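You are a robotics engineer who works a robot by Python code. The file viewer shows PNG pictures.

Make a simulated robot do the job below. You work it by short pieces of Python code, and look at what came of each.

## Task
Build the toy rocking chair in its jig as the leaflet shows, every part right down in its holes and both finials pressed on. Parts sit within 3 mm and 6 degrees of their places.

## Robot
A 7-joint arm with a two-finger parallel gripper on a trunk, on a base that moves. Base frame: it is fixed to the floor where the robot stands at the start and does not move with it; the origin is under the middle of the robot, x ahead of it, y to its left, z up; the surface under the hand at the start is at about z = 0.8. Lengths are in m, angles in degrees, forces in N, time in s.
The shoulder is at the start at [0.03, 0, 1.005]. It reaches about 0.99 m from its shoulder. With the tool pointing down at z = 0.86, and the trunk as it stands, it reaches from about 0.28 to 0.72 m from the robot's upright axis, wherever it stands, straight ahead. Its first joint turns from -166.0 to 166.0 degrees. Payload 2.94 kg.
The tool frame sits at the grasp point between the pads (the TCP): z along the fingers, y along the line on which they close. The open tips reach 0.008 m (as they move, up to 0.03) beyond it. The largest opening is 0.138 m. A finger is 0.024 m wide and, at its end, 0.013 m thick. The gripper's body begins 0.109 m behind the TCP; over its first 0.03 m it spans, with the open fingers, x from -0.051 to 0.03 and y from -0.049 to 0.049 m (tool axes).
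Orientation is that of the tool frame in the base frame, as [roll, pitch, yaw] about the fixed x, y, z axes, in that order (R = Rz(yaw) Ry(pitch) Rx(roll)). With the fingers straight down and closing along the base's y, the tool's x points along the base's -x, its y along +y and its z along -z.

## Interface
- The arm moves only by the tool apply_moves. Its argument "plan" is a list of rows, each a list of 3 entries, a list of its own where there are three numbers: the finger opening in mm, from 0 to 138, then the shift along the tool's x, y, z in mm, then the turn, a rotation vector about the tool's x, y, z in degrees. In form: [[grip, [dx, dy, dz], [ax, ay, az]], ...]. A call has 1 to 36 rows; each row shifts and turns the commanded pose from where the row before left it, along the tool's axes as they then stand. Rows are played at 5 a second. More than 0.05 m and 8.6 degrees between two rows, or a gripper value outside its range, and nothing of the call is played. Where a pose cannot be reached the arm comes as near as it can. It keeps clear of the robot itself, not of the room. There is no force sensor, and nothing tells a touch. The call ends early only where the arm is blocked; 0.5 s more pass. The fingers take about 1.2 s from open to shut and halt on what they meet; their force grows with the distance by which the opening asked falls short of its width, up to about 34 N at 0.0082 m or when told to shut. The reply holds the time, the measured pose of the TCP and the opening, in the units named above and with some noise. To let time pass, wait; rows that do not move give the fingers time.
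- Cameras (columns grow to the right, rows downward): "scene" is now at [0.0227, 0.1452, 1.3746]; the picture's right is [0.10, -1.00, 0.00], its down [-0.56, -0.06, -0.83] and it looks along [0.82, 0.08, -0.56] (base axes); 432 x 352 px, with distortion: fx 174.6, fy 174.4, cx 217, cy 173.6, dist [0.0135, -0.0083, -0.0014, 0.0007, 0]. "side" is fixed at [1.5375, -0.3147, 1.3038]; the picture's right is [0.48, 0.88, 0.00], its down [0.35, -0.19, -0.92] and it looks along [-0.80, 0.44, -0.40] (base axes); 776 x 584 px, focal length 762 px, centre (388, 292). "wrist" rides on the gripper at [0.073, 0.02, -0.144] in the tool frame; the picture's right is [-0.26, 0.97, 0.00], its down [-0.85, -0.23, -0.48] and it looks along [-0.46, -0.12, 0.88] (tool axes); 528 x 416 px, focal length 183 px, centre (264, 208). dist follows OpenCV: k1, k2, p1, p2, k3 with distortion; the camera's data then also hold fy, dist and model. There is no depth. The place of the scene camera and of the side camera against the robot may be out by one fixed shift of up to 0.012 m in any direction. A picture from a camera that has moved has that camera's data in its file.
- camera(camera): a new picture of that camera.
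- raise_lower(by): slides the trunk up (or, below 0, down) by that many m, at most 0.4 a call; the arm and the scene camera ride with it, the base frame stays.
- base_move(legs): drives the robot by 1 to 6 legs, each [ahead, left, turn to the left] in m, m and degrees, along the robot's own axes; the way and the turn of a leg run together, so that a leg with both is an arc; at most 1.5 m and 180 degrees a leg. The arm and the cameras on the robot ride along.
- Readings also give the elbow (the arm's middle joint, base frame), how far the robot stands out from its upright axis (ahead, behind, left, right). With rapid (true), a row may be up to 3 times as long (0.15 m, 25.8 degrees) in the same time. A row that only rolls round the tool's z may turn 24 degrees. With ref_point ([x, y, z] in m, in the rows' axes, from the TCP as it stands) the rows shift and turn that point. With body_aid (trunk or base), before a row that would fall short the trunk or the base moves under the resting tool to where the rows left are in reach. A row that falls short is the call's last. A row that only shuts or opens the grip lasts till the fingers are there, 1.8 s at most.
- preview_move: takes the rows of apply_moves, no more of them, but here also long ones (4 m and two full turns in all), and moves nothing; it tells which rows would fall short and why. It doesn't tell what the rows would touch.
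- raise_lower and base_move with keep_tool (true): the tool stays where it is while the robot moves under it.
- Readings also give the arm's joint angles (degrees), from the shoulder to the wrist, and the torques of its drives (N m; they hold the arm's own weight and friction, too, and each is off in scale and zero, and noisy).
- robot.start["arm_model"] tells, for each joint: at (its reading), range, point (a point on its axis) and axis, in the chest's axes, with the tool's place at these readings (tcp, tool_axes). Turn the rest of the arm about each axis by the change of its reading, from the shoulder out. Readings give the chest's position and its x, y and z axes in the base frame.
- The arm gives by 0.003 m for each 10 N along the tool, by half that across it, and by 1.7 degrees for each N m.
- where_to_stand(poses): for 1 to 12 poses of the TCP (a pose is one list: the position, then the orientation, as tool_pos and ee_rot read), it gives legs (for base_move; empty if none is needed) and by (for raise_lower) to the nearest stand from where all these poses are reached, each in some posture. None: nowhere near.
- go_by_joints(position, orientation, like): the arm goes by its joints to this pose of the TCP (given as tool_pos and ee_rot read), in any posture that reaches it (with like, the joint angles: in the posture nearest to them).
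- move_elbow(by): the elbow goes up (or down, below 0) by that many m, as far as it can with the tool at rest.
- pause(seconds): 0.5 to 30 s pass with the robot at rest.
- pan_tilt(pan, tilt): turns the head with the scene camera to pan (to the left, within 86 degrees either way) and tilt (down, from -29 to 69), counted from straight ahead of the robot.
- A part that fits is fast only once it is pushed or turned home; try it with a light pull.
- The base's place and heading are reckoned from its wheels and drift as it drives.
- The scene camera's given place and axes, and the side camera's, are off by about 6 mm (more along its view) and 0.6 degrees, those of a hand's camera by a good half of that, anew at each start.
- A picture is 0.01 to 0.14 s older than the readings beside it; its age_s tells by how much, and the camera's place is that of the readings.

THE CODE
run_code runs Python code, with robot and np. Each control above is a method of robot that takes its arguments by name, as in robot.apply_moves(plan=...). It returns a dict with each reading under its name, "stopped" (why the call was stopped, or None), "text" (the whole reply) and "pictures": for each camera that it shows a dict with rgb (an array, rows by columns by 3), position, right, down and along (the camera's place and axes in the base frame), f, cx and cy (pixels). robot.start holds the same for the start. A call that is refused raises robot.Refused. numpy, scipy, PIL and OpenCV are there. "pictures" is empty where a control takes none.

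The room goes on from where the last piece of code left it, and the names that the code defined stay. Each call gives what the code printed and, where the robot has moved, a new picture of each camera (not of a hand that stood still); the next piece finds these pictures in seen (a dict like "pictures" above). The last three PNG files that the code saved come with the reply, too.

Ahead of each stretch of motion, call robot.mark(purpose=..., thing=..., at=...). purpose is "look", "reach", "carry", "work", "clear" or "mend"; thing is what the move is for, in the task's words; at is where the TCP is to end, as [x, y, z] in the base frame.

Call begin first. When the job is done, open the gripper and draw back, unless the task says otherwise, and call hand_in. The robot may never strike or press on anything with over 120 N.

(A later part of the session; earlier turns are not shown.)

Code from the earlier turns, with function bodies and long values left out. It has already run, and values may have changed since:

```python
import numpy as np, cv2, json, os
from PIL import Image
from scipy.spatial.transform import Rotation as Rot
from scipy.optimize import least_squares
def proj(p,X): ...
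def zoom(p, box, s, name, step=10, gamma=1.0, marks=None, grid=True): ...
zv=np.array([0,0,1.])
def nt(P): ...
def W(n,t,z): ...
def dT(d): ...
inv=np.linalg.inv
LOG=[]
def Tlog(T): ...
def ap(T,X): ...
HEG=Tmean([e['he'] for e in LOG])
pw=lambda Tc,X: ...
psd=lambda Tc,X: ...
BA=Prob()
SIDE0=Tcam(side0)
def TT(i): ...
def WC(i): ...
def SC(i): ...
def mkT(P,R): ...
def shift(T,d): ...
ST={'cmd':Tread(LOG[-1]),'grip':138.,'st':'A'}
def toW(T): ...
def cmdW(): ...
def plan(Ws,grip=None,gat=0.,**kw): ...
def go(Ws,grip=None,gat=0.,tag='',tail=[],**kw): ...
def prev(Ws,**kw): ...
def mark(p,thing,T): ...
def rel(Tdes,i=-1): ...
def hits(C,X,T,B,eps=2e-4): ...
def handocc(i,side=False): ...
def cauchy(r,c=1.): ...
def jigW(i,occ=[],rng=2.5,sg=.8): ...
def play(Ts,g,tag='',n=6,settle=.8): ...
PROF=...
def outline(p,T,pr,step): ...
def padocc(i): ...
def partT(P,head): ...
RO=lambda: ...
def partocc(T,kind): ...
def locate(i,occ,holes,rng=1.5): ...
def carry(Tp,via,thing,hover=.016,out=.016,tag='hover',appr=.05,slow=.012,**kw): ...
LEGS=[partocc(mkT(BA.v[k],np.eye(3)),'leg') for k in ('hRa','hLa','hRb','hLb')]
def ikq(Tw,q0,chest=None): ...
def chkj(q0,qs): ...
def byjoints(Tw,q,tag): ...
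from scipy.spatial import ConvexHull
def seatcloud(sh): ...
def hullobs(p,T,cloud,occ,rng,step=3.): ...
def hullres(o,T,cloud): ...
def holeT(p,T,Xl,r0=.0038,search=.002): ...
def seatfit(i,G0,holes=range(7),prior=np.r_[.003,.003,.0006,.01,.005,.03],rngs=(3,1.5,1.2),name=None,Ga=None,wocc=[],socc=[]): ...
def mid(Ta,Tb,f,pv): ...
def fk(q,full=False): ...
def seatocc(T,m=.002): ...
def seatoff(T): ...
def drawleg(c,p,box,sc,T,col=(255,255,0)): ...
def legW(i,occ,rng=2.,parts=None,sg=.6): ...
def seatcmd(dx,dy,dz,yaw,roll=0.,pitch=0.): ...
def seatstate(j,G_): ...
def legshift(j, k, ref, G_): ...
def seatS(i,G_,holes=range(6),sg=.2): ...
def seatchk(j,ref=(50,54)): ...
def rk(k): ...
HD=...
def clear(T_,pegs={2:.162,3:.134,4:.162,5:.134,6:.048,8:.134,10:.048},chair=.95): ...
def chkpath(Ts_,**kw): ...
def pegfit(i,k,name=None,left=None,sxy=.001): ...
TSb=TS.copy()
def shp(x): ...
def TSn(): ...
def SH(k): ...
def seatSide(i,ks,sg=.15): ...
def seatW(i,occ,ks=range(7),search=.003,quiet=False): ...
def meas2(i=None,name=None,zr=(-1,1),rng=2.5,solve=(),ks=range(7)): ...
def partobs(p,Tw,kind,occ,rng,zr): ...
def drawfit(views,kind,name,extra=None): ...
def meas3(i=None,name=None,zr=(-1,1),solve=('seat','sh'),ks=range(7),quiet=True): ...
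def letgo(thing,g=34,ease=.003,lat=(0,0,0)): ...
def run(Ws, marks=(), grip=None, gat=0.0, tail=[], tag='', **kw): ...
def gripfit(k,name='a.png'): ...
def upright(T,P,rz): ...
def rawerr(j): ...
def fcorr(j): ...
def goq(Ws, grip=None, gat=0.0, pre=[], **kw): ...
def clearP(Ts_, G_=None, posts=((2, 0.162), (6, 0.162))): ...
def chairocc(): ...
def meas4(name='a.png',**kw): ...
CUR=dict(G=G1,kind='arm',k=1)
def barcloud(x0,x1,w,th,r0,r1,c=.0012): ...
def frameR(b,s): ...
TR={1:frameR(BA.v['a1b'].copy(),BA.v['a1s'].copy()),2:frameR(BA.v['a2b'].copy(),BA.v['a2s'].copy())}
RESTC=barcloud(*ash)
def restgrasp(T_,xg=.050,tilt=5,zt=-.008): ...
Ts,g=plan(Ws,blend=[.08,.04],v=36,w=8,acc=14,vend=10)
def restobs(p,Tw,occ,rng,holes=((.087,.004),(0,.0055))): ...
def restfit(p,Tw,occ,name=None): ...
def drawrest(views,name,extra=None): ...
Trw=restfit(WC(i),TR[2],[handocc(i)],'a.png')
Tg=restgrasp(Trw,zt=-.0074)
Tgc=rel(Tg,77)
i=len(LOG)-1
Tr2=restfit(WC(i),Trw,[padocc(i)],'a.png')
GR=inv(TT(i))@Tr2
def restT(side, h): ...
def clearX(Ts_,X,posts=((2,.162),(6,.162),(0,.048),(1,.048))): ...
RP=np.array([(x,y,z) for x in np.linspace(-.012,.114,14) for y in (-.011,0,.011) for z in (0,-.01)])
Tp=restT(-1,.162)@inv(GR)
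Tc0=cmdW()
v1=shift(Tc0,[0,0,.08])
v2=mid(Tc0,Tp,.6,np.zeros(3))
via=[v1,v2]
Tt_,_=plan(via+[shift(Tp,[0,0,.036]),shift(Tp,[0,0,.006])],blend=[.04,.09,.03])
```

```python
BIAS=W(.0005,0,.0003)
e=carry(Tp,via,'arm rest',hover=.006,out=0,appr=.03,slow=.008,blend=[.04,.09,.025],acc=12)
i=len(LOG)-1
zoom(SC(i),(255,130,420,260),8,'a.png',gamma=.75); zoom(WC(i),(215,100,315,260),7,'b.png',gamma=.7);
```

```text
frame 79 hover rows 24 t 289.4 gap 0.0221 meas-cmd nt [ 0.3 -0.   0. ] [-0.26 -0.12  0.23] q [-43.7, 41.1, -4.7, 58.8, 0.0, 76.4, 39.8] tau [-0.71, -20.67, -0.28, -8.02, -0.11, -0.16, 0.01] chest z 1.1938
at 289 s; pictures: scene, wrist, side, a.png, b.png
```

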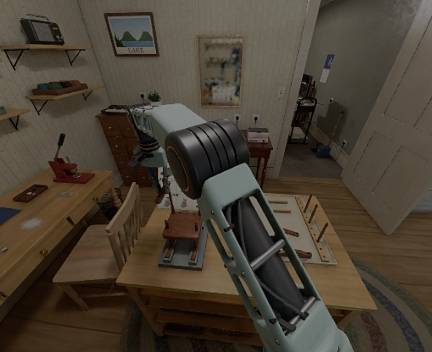

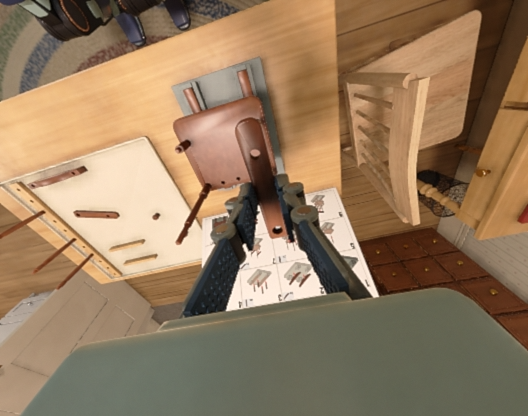

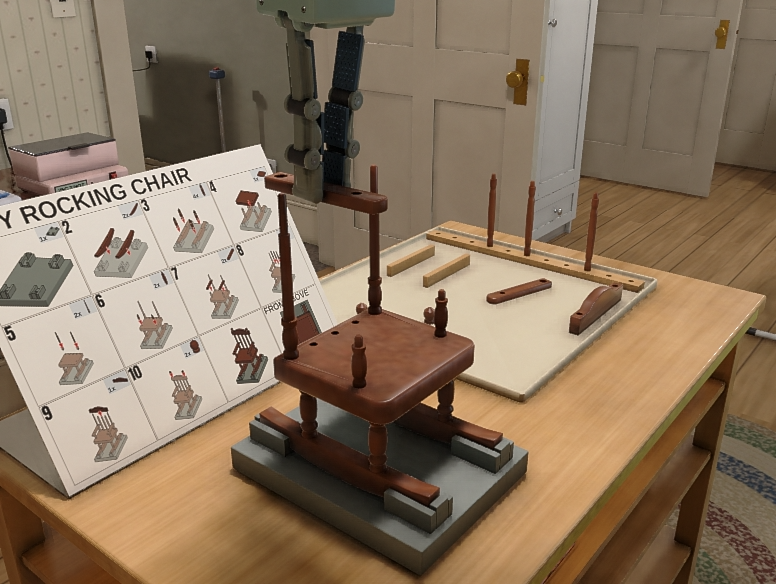

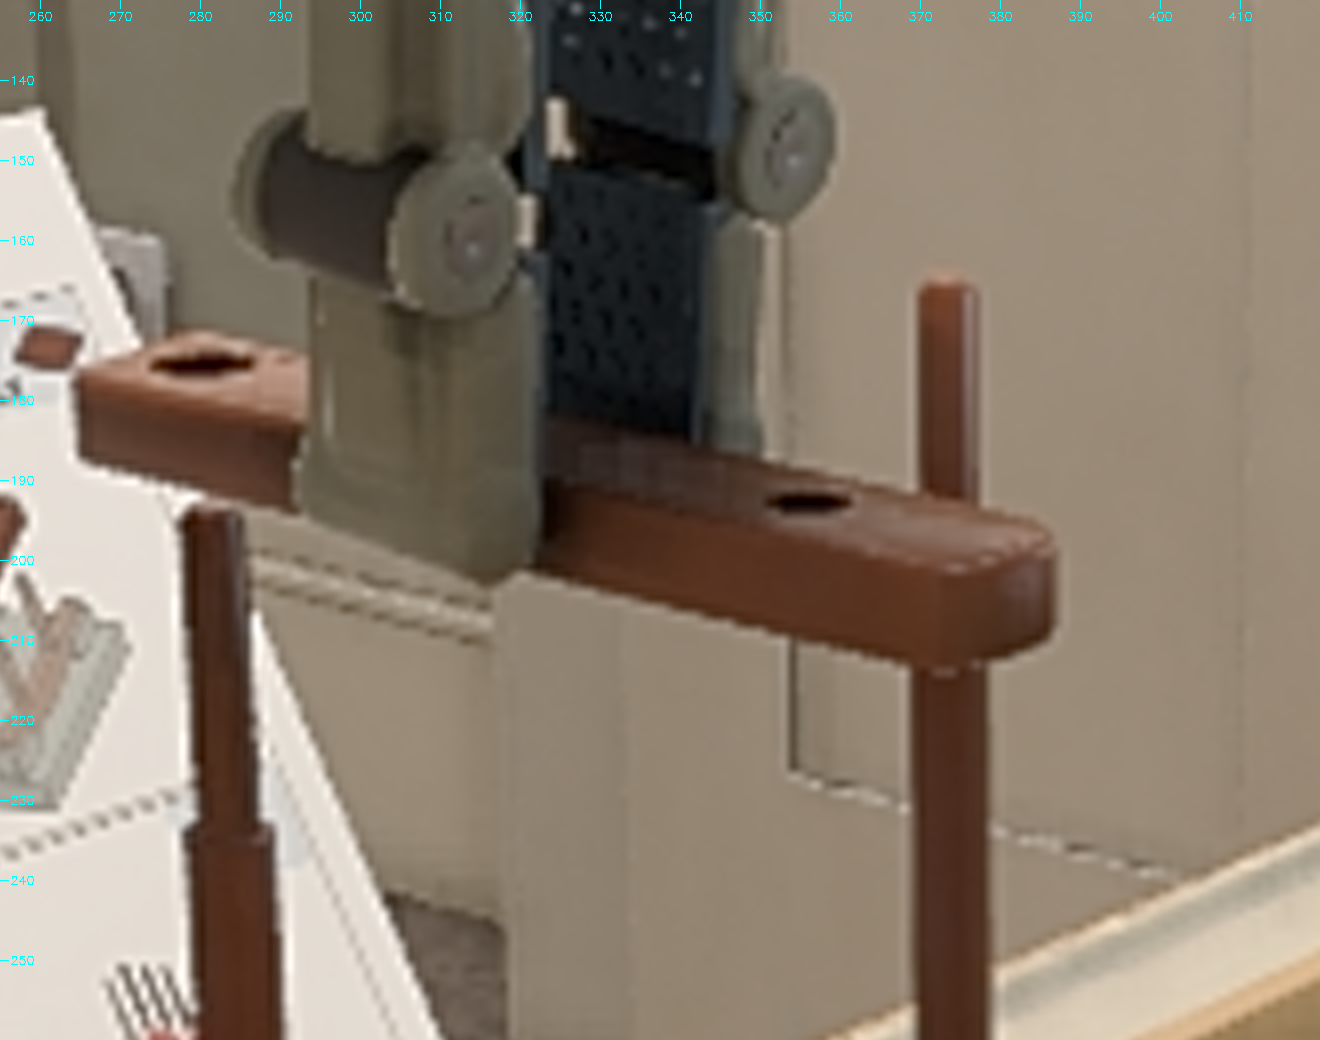

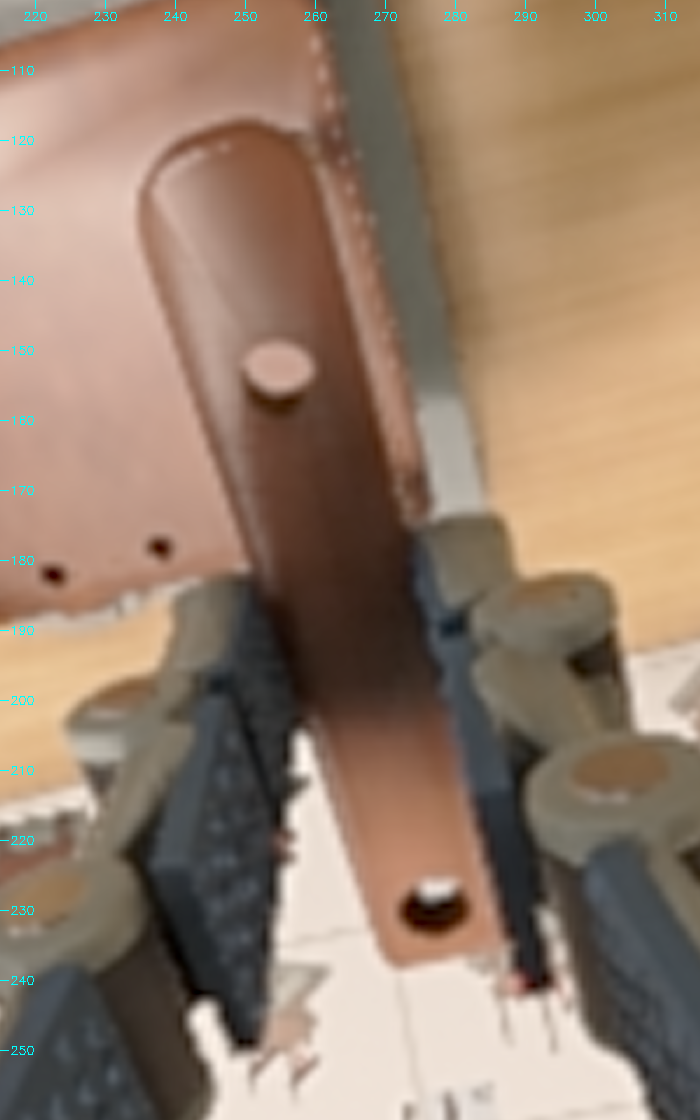

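```python
PT={}
def addpart(nm,k,kind):
    PT[nm]=(partT(SH(k),0),kind,k); BA.var(nm,np.zeros(5)); T0_=PT[nm][0]
    BA.add(('pp',nm),[nm,'seat','sh'],lambda x,s,h:np.r_[(ap(T0_@dT(np.r_[x,0]),[0,0,0])-ap(TSb@dT(s),shp(h)[k])-[0,0,.0005])/[.0003,.0003,.0005],x[3:5]/.004])
def PP(nm): return PT[nm][0]@dT(np.r_[BA.v[nm],0])
def pocc(ex=None): return [partocc(PP(n_),PT[n_][1]) for n_ in PT if n_!=ex]
XOCC=[]
def partS(nm,i,occ=[],rng=1.5,key=None):
    T0_,kind,k=PT[nm]; o=partobs(SC(i),PP(nm),kind,pocc(nm)+[handocc(i,True)]+occ+XOCC,rng,(.003,1))
    BA.add(key or ('ps',nm),['side',nm],lambda d,x:cauchy(np.sum((psd(SIDE0@dT(d),ap(T0_@dT(np.r_[x,0]),o[0]))-o[1])*o[2],1)+.2,.4)*o[3]/.9); return len(o[0])
def partW(nm,i,occ=[],rng=1.5):
    T0_,kind,k=PT[nm]; o=partobs(WC(i),PP(nm),kind,pocc(nm)+[handocc(i)]+occ+XOCC,rng,(.003,1)); Tr=LOG[i]['T']
    if len(o[0])>4: BA.add(('pw',nm,i),[LOG[i]['st'],'f%d'%i,'he',nm],lambda s,f,h,x:cauchy(np.sum((pw(dT(s)@Tr@dT(f)@HEG@dT(h),ap(T0_@dT(np.r_[x,0]),o[0]))-o[1])*o[2],1)+.1,.4)*o[3]/.9)
    return len(o[0])
for nm,k,kind in (('P2',2,'post'),('P6',6,'post'),('A0',0,'arm'),('A1',1,'arm')): addpart(nm,k,kind)
locate(64,RO()+list(LEGS)+[seatocc(TSn(),.003)]+pocc()[:1],[],rng=2.5); seatW(64,[handocc(64)]+pocc()[:1],quiet=True); BA.solve(['f64'])
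def restocc(T_,m=.002): return (T_,[((-.0125-m,-.011-m,-.01-m),(.1145+m,.011+m,m))])
locate(79,chairocc()+[restocc(TT(79)@GR)],[],rng=2.5); print(seatW(79,[handocc(79),restocc(TT(79)@GR)]+pocc(),quiet=True)); BA.solve(['f79'])
use={'P2':[64,66,67,68,75,76],'P6':[71,72,73,79],'A0':[75,76],'A1':[79]}
for rng in (2.5,1.3):
    print([partS(nm,74 if nm!='A1' else 78,rng=rng) for nm in PT],[[partW(nm,j,[restocc(TT(79)@GR)] if j==79 else [],rng) for j in js] for nm,js in use.items()])
    BA.solve(list(PT)+['f%d'%j for j in (64,66,67,68,71,72,73,75,76,79)]+['seat'])
for nm in PT: print(nm,(nt(PP(nm)[:3,3]-SH(PT[nm][2]))*1000).round(2),np.degrees(nt(PP(nm)[:3,2])[:2]).round(2))
print((BA.v['seat']*1000).round(1),np.degrees(nt(TSn()[:3,2])[:2]).round(2),(BA.v['f79']*1000).round(1))
```

```text
[5]
[273, 248, 83, 76] [[99, 213, 242, 214, 21, 13], [53, 48, 43, 110], [70, 83], [25]]
[265, 240, 76, 69] [[102, 191, 209, 196, 21, 13], [51, 48, 42, 109], [69, 82], [26]]
P2 [0.13 0.1  0.86] [-0.01  0.15]
P6 [0.28 0.1  0.26] [ 0.13 -0.04]
A0 [0.11 0.23 0.83] [-0.02  0.03]
A1 [0.13 0.05 0.44] [ 0.03 -0.01]
[-1.2  1.  -0.9 -0.3 -0.6 -1.4] [0.03 0.06] [ 0.8 -0.7 -0.5  0.3  0.2  0.8]
at 289 s; pictures: none, as the robot has not moved
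```

```python
def measR(side,name='a.png',i=None,prior=np.r_[.001,.0004,.0006,.01,.015,.004]):
    i=len(LOG)-1 if i is None else i; c=CUR; c.setdefault('G0',c['G'].copy()); gk='g%d'%i; Gb=c['G'].copy(); BA.var(gk,np.zeros(8)); BA.v[gk]=np.zeros(8); Tr=LOG[i]['T']; st=LOG[i]['st']
    Gof=lambda g:Gb@dT(g[:6]); pc=mkT([.05,0,-.004],np.eye(3)); G0=c['G0']
    BA.add(('gp',i),[gk],lambda g:np.r_[Tlog(inv(G0@pc)@Gof(g)@pc)/prior,(g[6:]*1000-.15)/.15])
    pn,an=('P2','A0') if side<0 else ('P6','A1')
    for it,rng in enumerate((2.5,1.5,1.2)):
        G=Gof(BA.v[gk]); ro=restocc(TT(i)@G)
        if it<2:
            jigW(i,chairocc()+[ro]+XOCC,rng=2.5 if it==0 else 1.5); K=seatW(i,[handocc(i),ro]+pocc()+XOCC,ks=(3,4,5),search=.002,quiet=True); BA.solve(['f%d'%i])
            npw=[partW(nm,i,[ro],rng) for nm in PT]; BA.solve(['f%d'%i])
        ow,hw=restobs(WC(i),TT(i)@G,[padocc(i)]+[partocc(PP(pn),'post')],rng,holes=()); os_,hs=restobs(SC(i),TT(i)@G,[padocc(i)]+[partocc(PP(pn),'post')]*c.get('on',0)+pocc(pn)[:0],rng)
        BA.add(('gw',i),['he',gk],lambda h,g,o=ow:cauchy(np.sum((pw(HEG@dT(h),ap(Gof(g),RESTC[o['a']]*(1-o['f'][:,None])+RESTC[o['b']]*o['f'][:,None]))-o['uv'])*o['n'],1)+g[6]*1000,.4)/.8)
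        def fs(d,s,f,g,o=os_,hs=hs):
            Tw=dT(s)@Tr@dT(f)@Gof(g); Sd=SIDE0@dT(d)
            return np.concatenate([cauchy(np.sum((psd(Sd,ap(Tw,RESTC[o['a']]*(1-o['f'][:,None])+RESTC[o['b']]*o['f'][:,None]))-o['uv'])*o['n'],1)+g[7]*1000,.4)/.8]+[cauchy(psd(Sd,ap(Tw,X))-u,.3)/.15 for X,u in hs])
        BA.add(('gs',i),['side',st,'f%d'%i,gk],fs); BA.solve(['f%d'%i,gk])
    G=Gof(BA.v[gk]); c['G']=G; T=TT(i)@G; c['T']=T
    b=ap(T,[0,0,-.01]); s_=ap(T,[.087,0,-.01]); onax=lambda Tq,X:ap(Tq,[0,0,ap(inv(Tq),X)[2]])
    c['db']=b-ap(PP(pn),[0,0,min(.162,max(.038,b[2]-PP(pn)[2,3]))]); c['ds']=s_-ap(PP(an),[0,0,.048]); c['h']=b[2]-SH(PT[pn][2])[2]
    print('f',(BA.v['f%d'%i]*1000).round(1),K,npw,'n',len(ow['a']),len(os_['a']),[X[0] for X,u in hs],'slip',(Tlog(inv(G0@pc)@G@pc)*1000).round(1))
    print('big-post',(nt(c['db'])*1000).round(2),'small-armpost',(nt(c['ds'])*1000).round(2),'h',round(c['h']*1000,1),'tilt',np.degrees(nt(T[:3,2])[:2]).round(2))
    if name: drawrest([(WC(i),T,ow['uv']),(SC(i),T,os_['uv'])],name,lambda p:np.vstack([proj(p,outline(p,PP(n_),PROF[PT[n_][1]],.5)[0]) for n_ in (pn,an)]))
CUR=dict(G=GR); measR(-1)
```

```text
f [ 0.7 -0.5 -0.7  0.8  0.6  1.5] [5] [0, 110, 0, 26] n 85 84 [np.float64(0.087)] slip [ 0.1  0.   0.1  7.  -0.8 -0.7]
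big-post [ 0.55 -0.19  5.39] small-armpost [  0.58   0.25 119.79] h 168.2 tilt [-0.21 -0.19]
at 289 s; pictures: a.png
```

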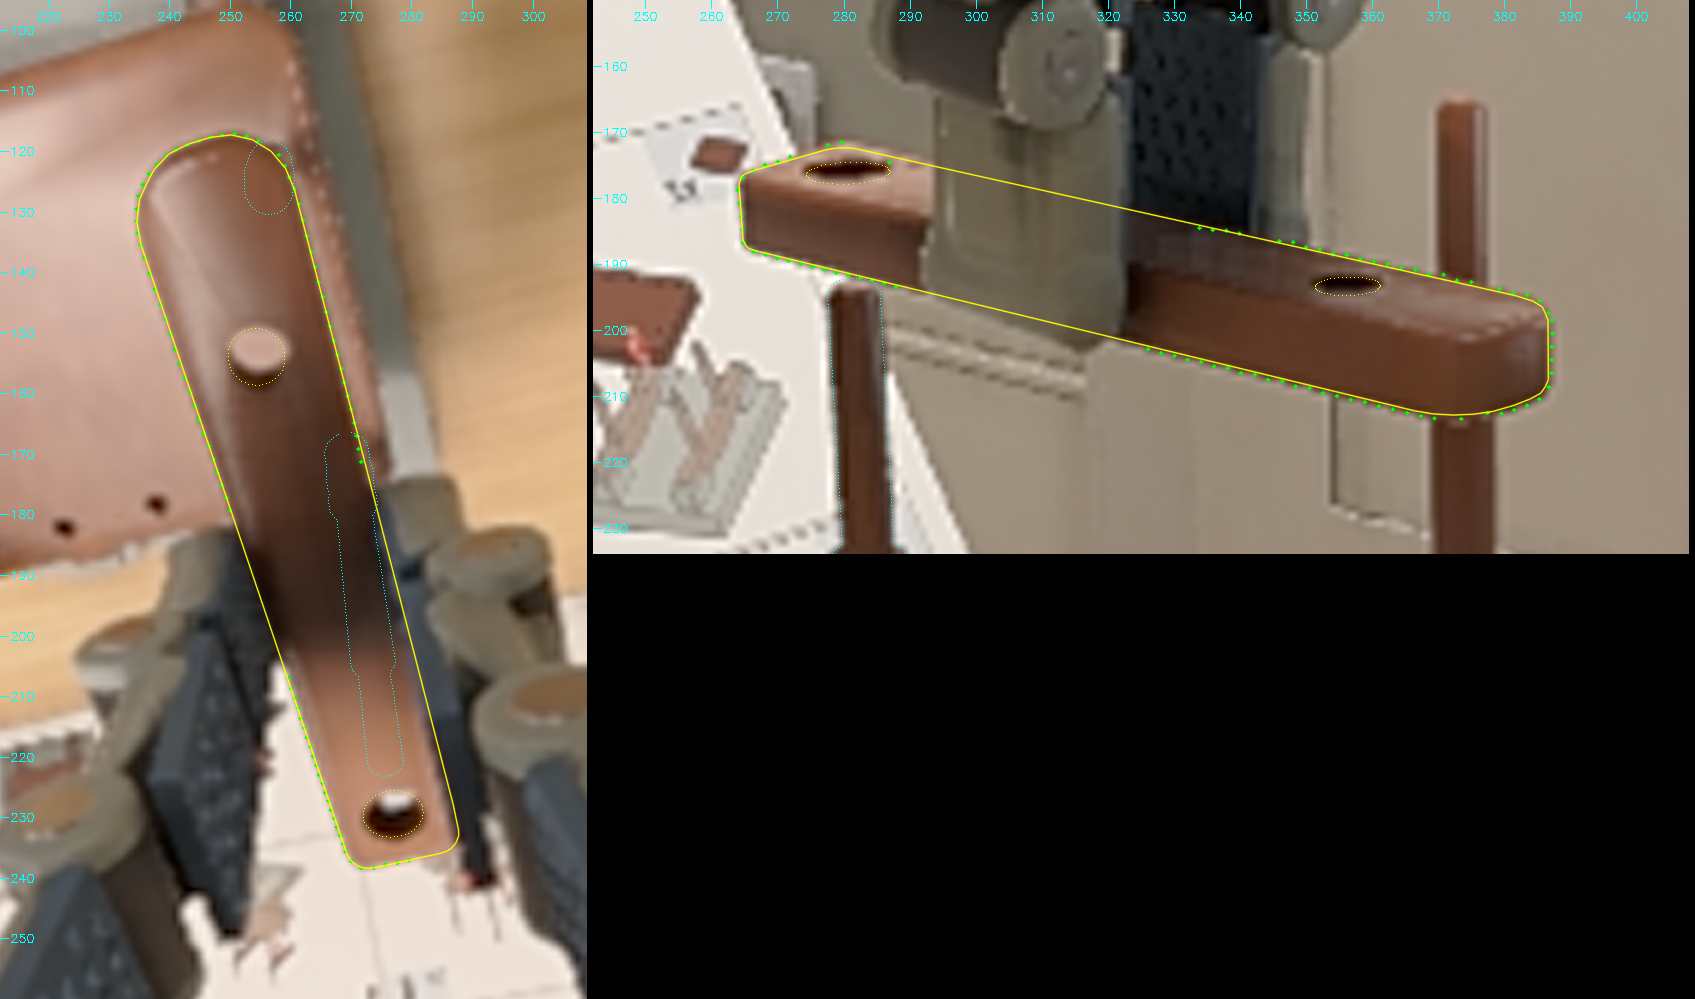

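```python
def restmove(h,tag,wb=.5,lat=1.,yaw=True,**kw):
    # wb: weight of the big hole in the centring
    c=CUR; T=cmdW(); db=c['db'].copy(); ds=c['ds'].copy(); db[2]=ds[2]=0; ax=c['T'][:3,0]; ay=c['T'][:3,1]
    th=-((ds-db)@ay)/.087*yaw*lat; d=-(ax*((wb*db+(1-wb)*ds)@ax)+ay*((db if yaw else wb*db+(1-wb)*ds)@ay))*lat
    b=c['T'][:3,3]; R_=Rot.from_rotvec(zv*th).as_matrix(); T=mkT(b+R_@(T[:3,3]-b)+d,R_@T[:3,:3]); dz=h-c['h']
    return go([shift(T,[0,0,max(dz*.3,-.004)]),shift(T,[0,0,dz])],tag=tag,blend=.002,**{**dict(v=10,acc=4,vend=3),**kw})
mark('work','arm rest',restT(-1,.038)@inv(CUR['G']))
e=restmove(.128,'rest step',wb=1.); CUR['on']=1; measR(-1)
```

```text
frame 80 rest step rows 7 t 291.9 gap 0.0221 meas-cmd nt [-0.2  0.8  0.4] [-0.18 -0.17  0.07] q [-45.1, 42.3, -7.1, 63.3, 1.8, 70.9, 39.4] tau [-0.25, -20.81, -0.48, -7.62, -0.11, -0.19, 0.04] chest z 1.1934
f [ 0.9 -0.  -0.5 -0.  -0.   2. ] [] [15, 107, 0, 33] n 75 66 [np.float64(0.087)] slip [ 0.   0.   0.1  7.5 -2.3 -0.5]
big-post [-0.35  0.63  0.  ] small-armpost [-0.32  0.26 79.75] h 128.1 tilt [-0.3  -0.25]
at 292 s; pictures: scene, wrist, side, a.png
```

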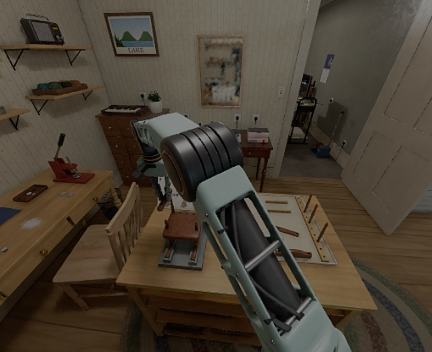

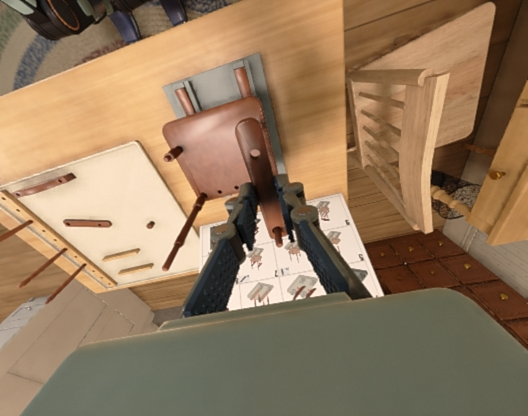

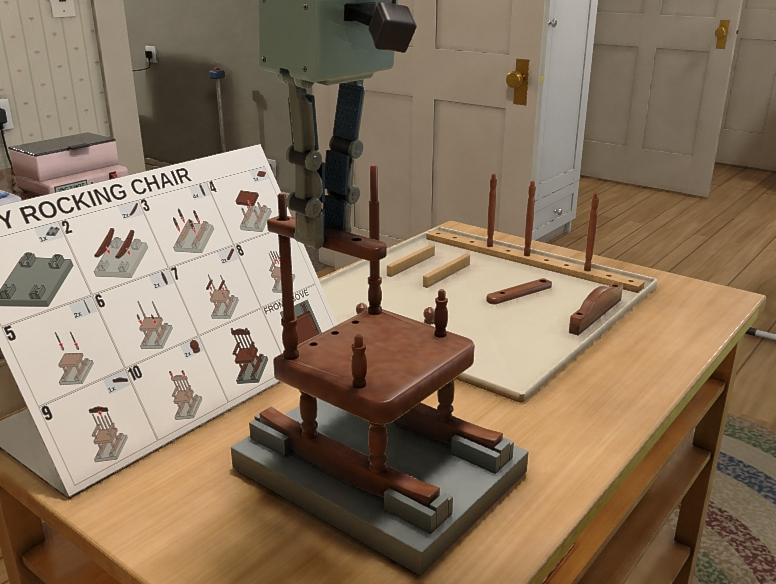

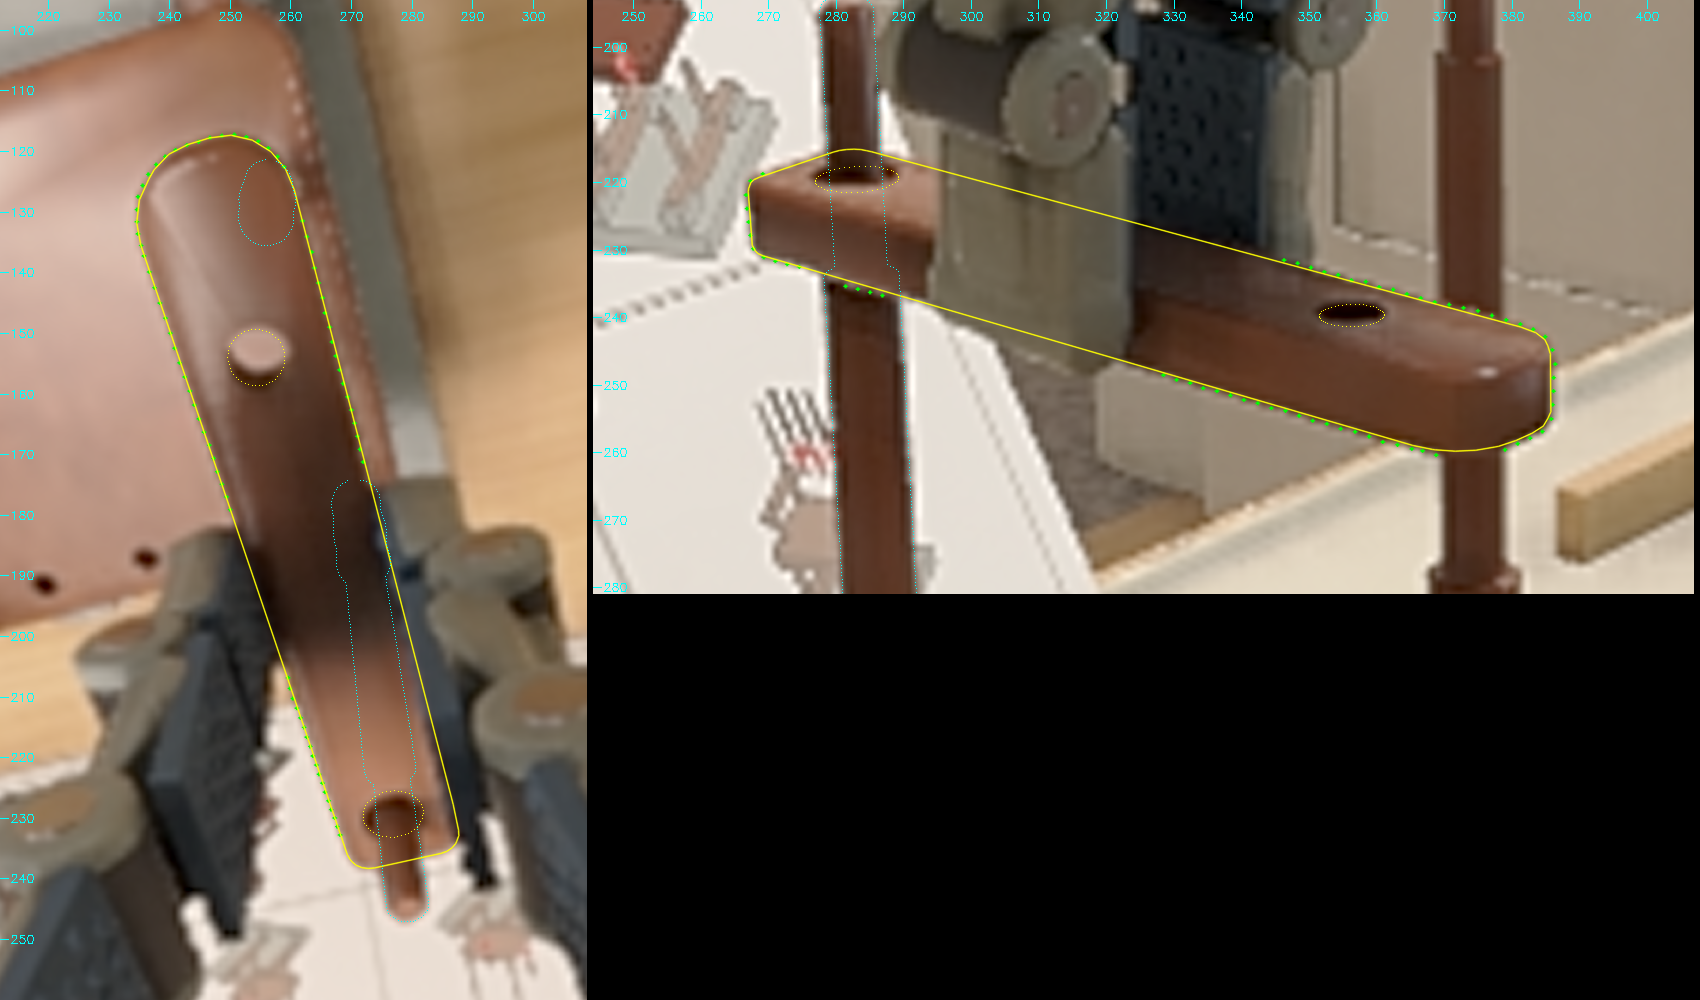

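```python
e=restmove(.118,'rest past',wb=1.,lat=.85,v=2.2,acc=1.5,vend=2); measR(-1)
```

```text
frame 81 rest past rows 6 t 294.2 gap 0.0221 meas-cmd nt [ 1.1 -0.1  0.4] [-0.15 -0.18 -0.12] q [-45.1, 42.7, -7.1, 64.1, 1.8, 69.6, 39.5] tau [-0.46, -20.96, -0.33, -8.0, -0.12, -0.18, 0.05] chest z 1.1934
f [-0.6 -0.5 -1.   0.3 -0.9  2. ] [] [23, 111, 0, 34] n 73 70 [np.float64(0.087)] slip [-0.   0.1  0.1  7.2 -2.1 -0.8]
big-post [-0.21 -0.03  0.  ] small-armpost [-0.17 -0.44 70.25] h 118.6 tilt [-0.25 -0.27]
at 294 s; pictures: scene, wrist, side, a.png
```

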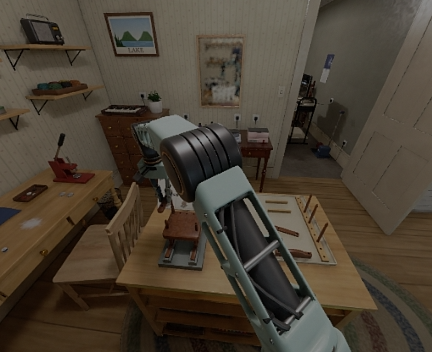

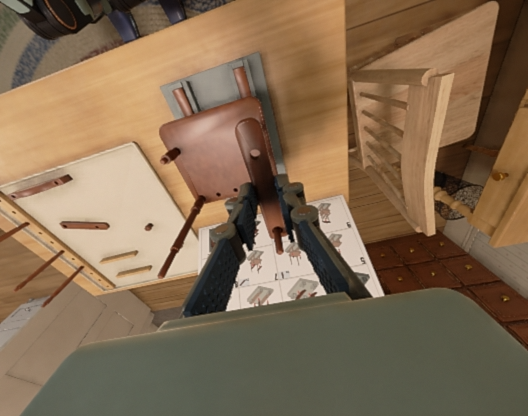

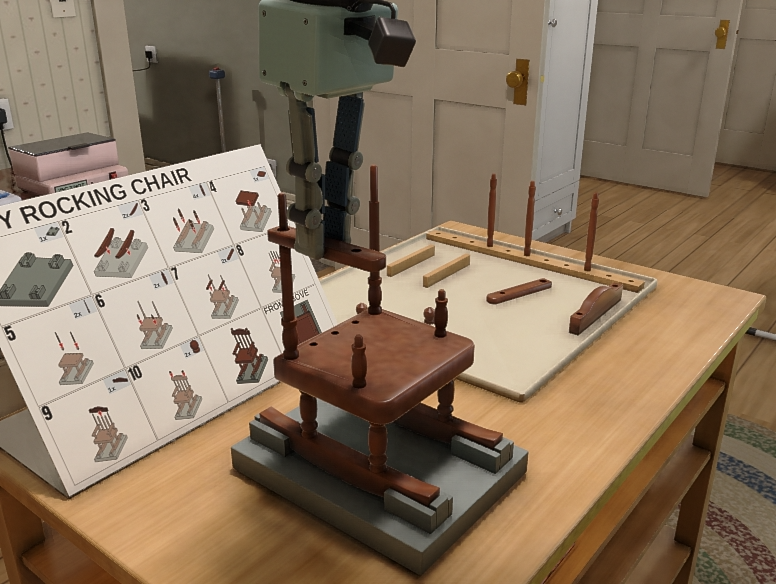

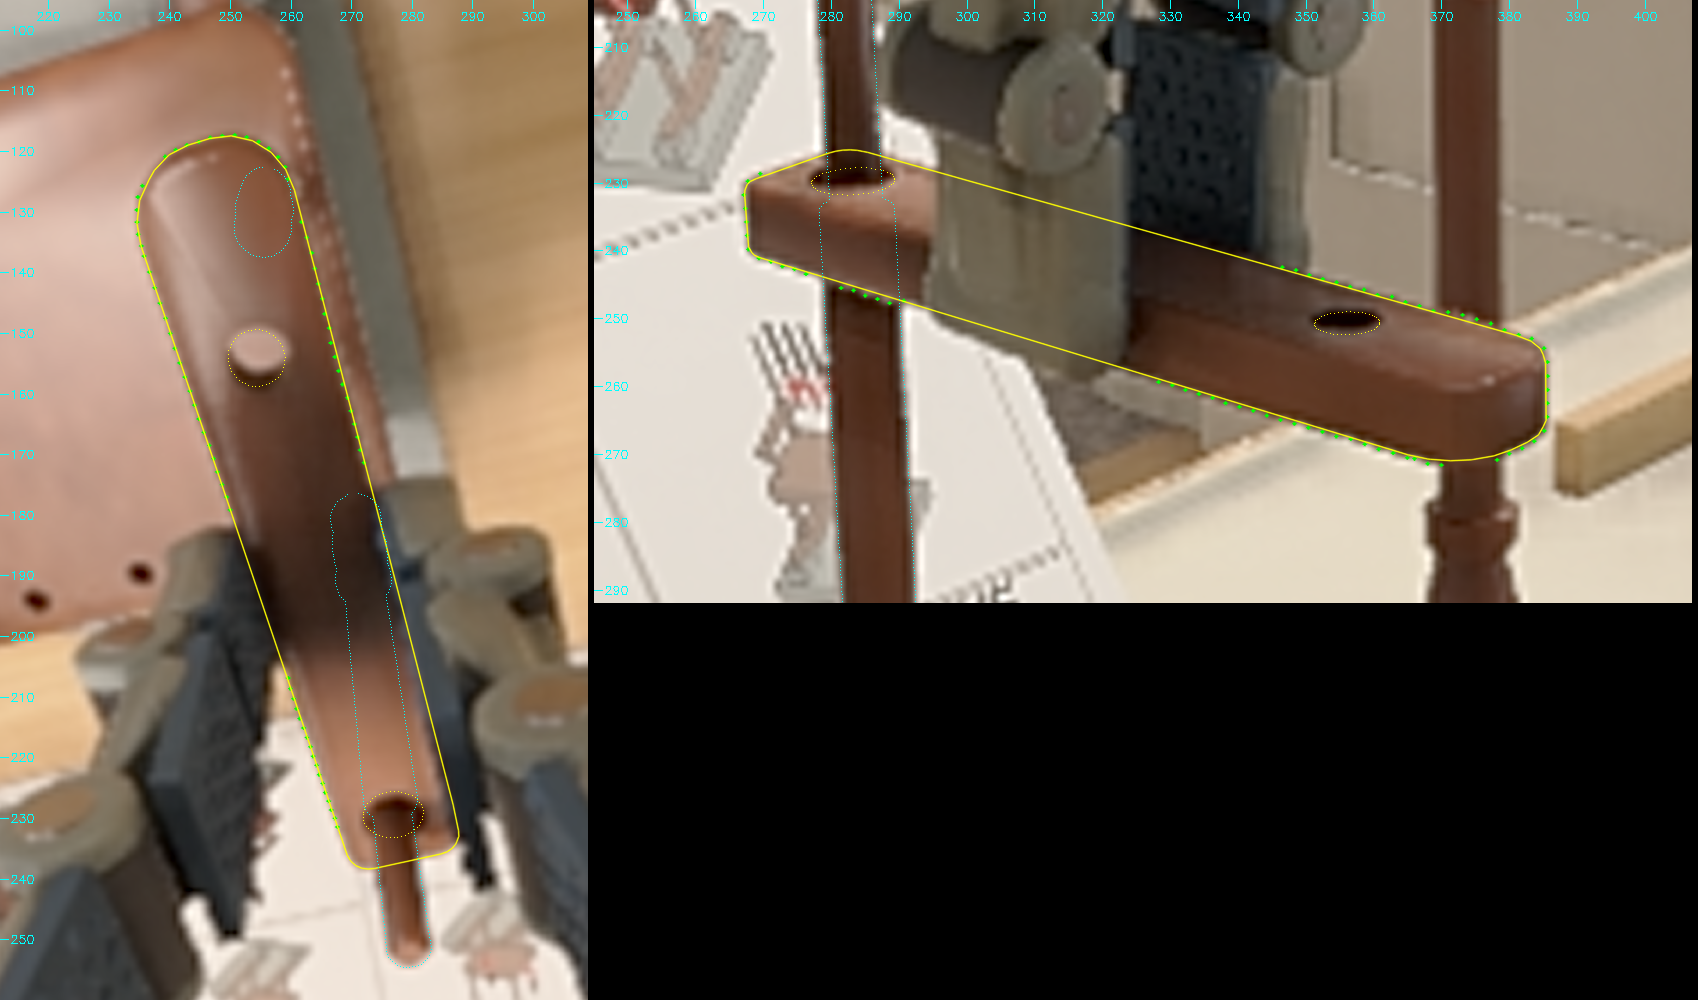

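```python
e=restmove(.0515,'rest low',wb=.5,lat=.7,v=12,acc=5,vend=3); measR(-1)
```

```text
frame 82 rest low rows 9 t 297.1 gap 0.0221 meas-cmd nt [ 1.6 -0.2  0.6] [-0.14 -0.07  0.23] q [-45.1, 46.1, -6.6, 69.4, 1.9, 61.0, 39.3] tau [-0.55, -20.75, -0.68, -7.25, -0.15, -0.25, 0.07] chest z 1.1934
f [-0.4 -0.3 -0.3 -1.8  1.   1.5] [] [33, 83, 0, 52] n 67 65 [np.float64(0.087)] slip [-0.3 -0.1  0.2  2.5 -2.2 -1.9]
big-post [ 0.25 -0.64  0.  ] small-armpost [ 0.29 -0.44  2.73] h 51.1 tilt [-0.26  0.1 ]
at 297 s; pictures: scene, wrist, side, a.png
```

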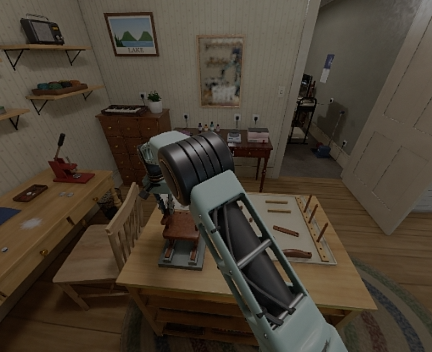

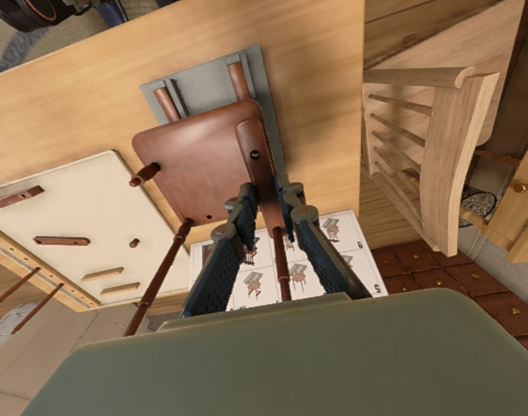

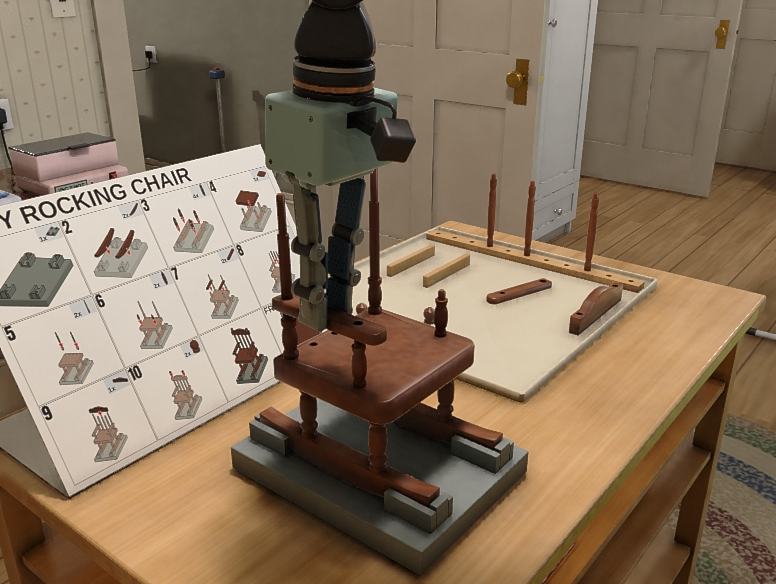

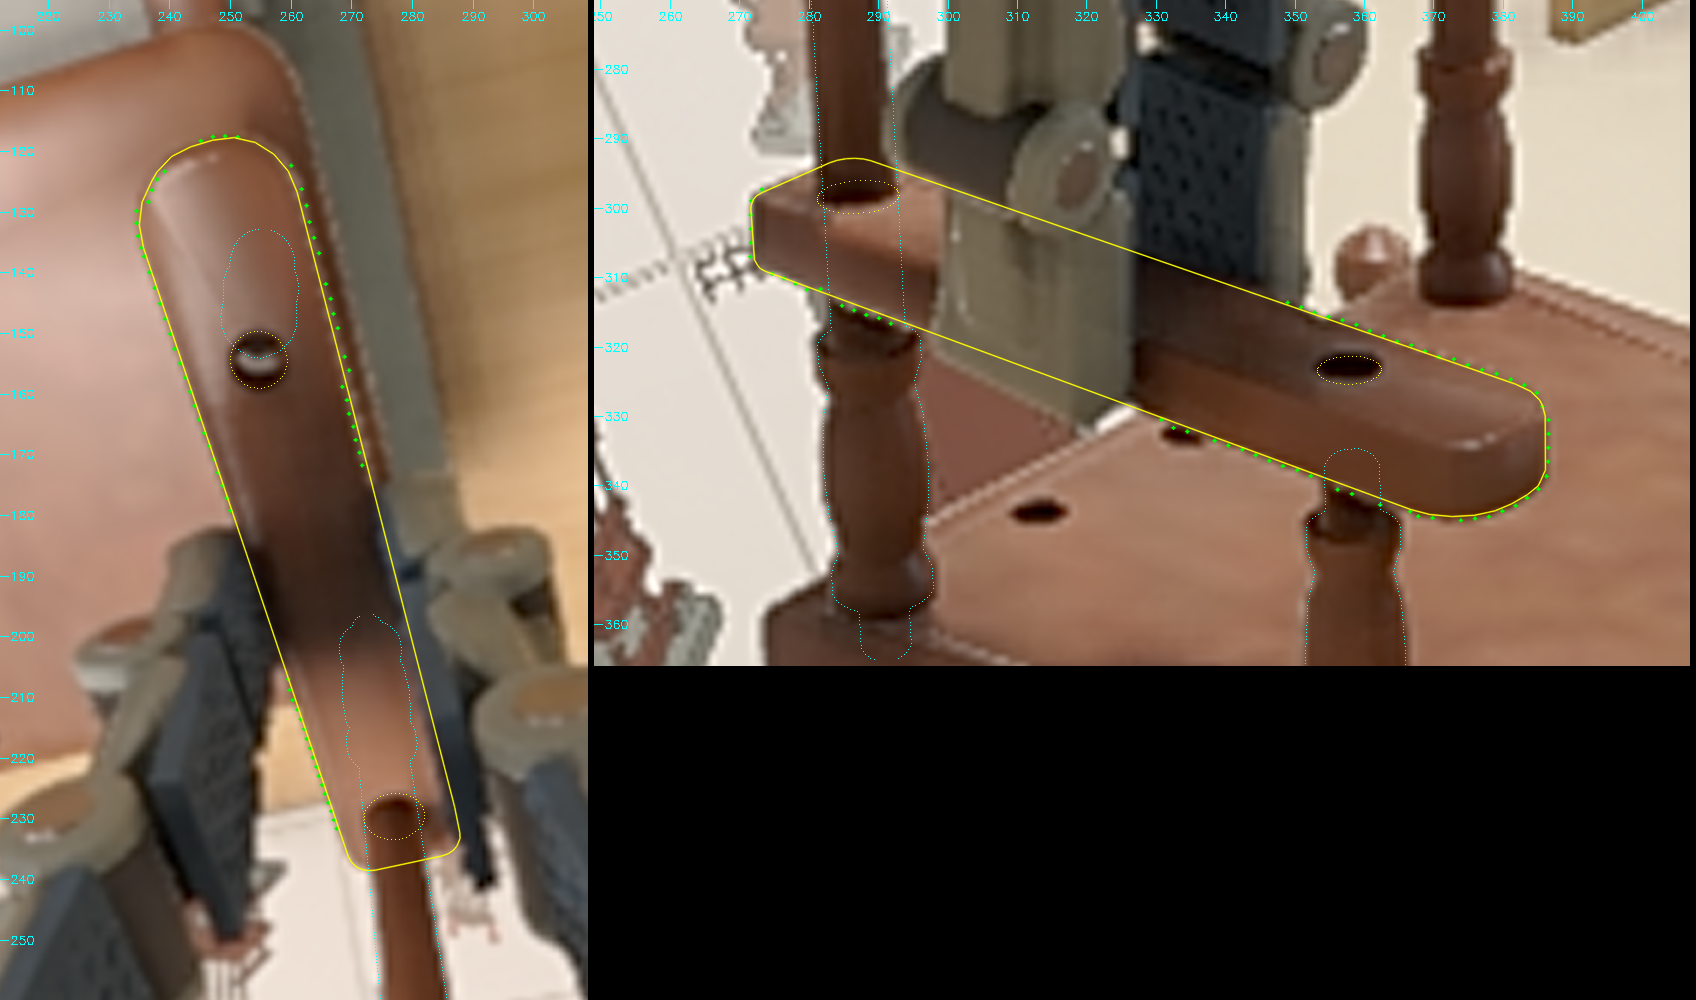

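```python
e=restmove(.0362,'rest down',wb=.3,lat=.8,v=3,acc=1.5,vend=3); measR(-1)
```

```text
frame 83 rest down rows 7 t 299.5 gap 0.0221 meas-cmd nt [ 0.9 -1.   3.8] [-0.2   0.04  0.31] q [-45.1, 46.9, -6.5, 69.9, 1.9, 59.5, 39.4] tau [-1.22, -17.28, -0.27, -4.99, 0.1, -0.35, 0.09] chest z 1.1956
f [ 0.2 -1.1 -0.6 -0.9 -0.5  2.5] [] [34, 72, 7, 61] n 61 67 [np.float64(0.087)] slip [-0.9  0.  -0.1  2.8 -4.6 -2.3]
big-post [-0.67  0.    0.  ] small-armpost [-0.62  0.   -9.14] h 39.3 tilt [-0.2   0.11]
at 300 s; pictures: scene, wrist, side, a.png
```

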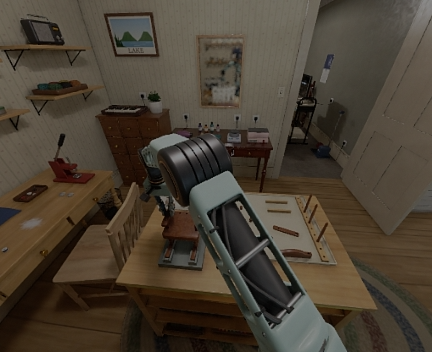

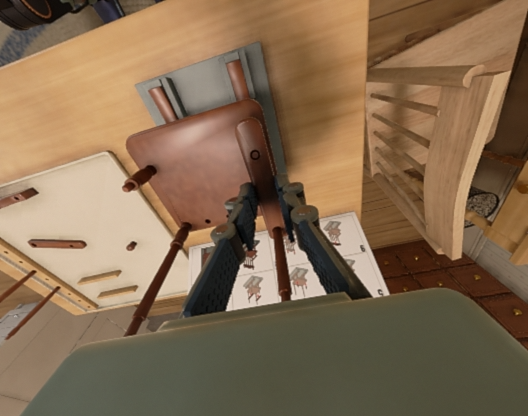

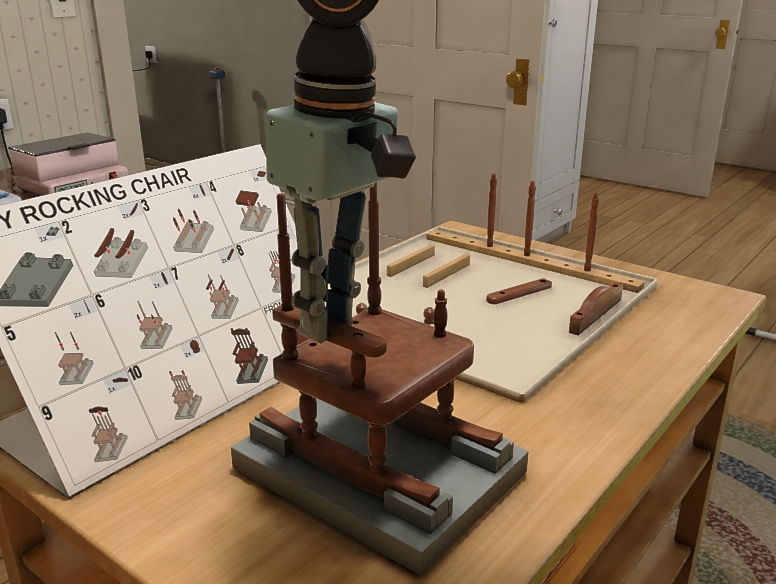

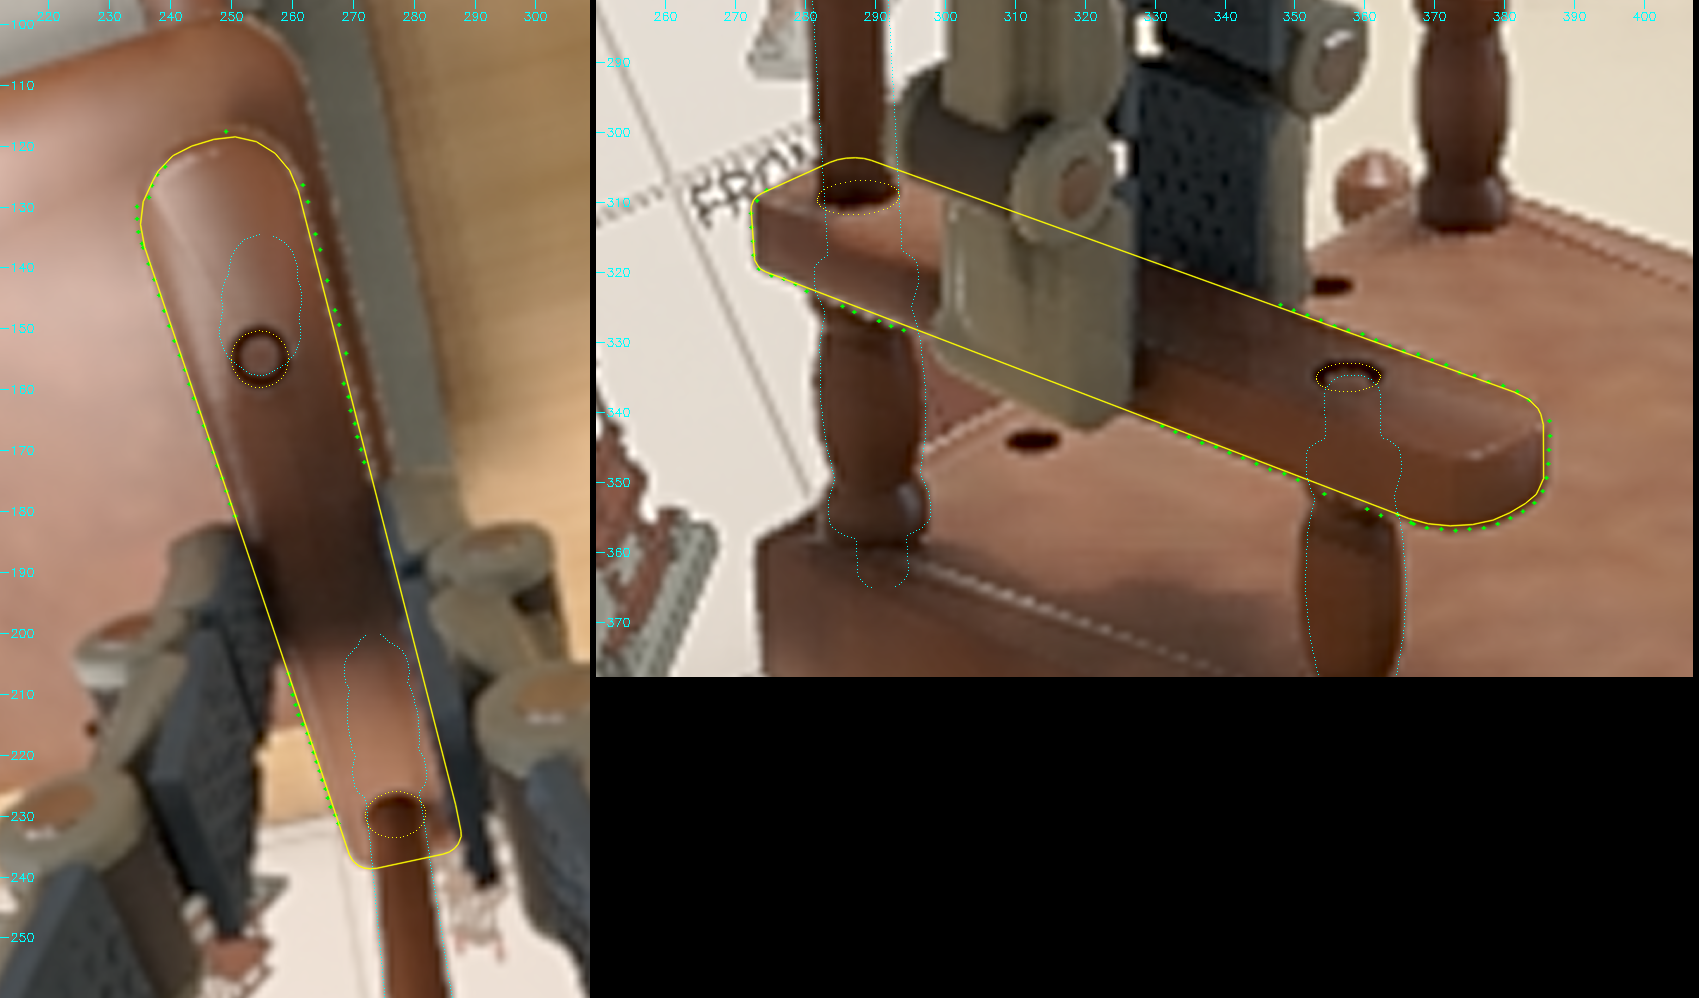

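```python
XOCC.append(restocc(restT(-1,.0388)))
Tg=restgrasp(TR[1],zt=-.0074); print(ikq(Tg,np.array([10,55,0,80,0,40,90.]))[0].round(0))
letgo('arm rest',g=42,ease=.003); Tw1=shift(cmdW(),W(.025,0,.045)); goq([shift(cmdW(),W(.002,0,.02)),Tw1],v=26,acc=10,vend=24,blend=.012)
v2=mid(Tw1,Tg,.3,np.zeros(3)); v2[:3,3]=W(.895,-.19,1.055)
Ws=[v2,shift(Tg,[0,0,.11]),shift(Tg,[0,0,.035])]
Ts,g=plan(Ws,blend=[.08,.05],v=40,w=8,acc=14,vend=10); print(clearX([toW(T_) for T_ in Ts],HD).min(),chkpath([toW(T_) for T_ in Ts],pegs={3:.134,5:.134,8:.134}))
mark('reach','arm rest',Tg)
e=play(Ts,g,'pre rest1'); i=len(LOG)-1
Trw=restfit(WC(i),TR[1],[handocc(i)],'a.png')
```

```text
[10. 63. -2. 71. -4. 47. 99.]
0.034 {'rack': 0.092, 'leaf': 0.235, 'chair': 0.075, 'z': 0.841}
frame 84 pre rest1 rows 21 t 307.4 gap 0.042 meas-cmd nt [ 1.2  0.6 -0.8] [-0.12  0.17  0.16] q [-4.4, 62.4, -28.2, 73.1, 25.9, 51.2, 81.0] tau [-0.53, -21.57, -3.95, -5.41, -0.11, -0.09, 0.04] chest z 1.1928
restfit 111 [np.int64(0)] [-1.7  0.4  0.4  0.   0.   0.9]
at 307 s; pictures: scene, wrist, side, a.png
```

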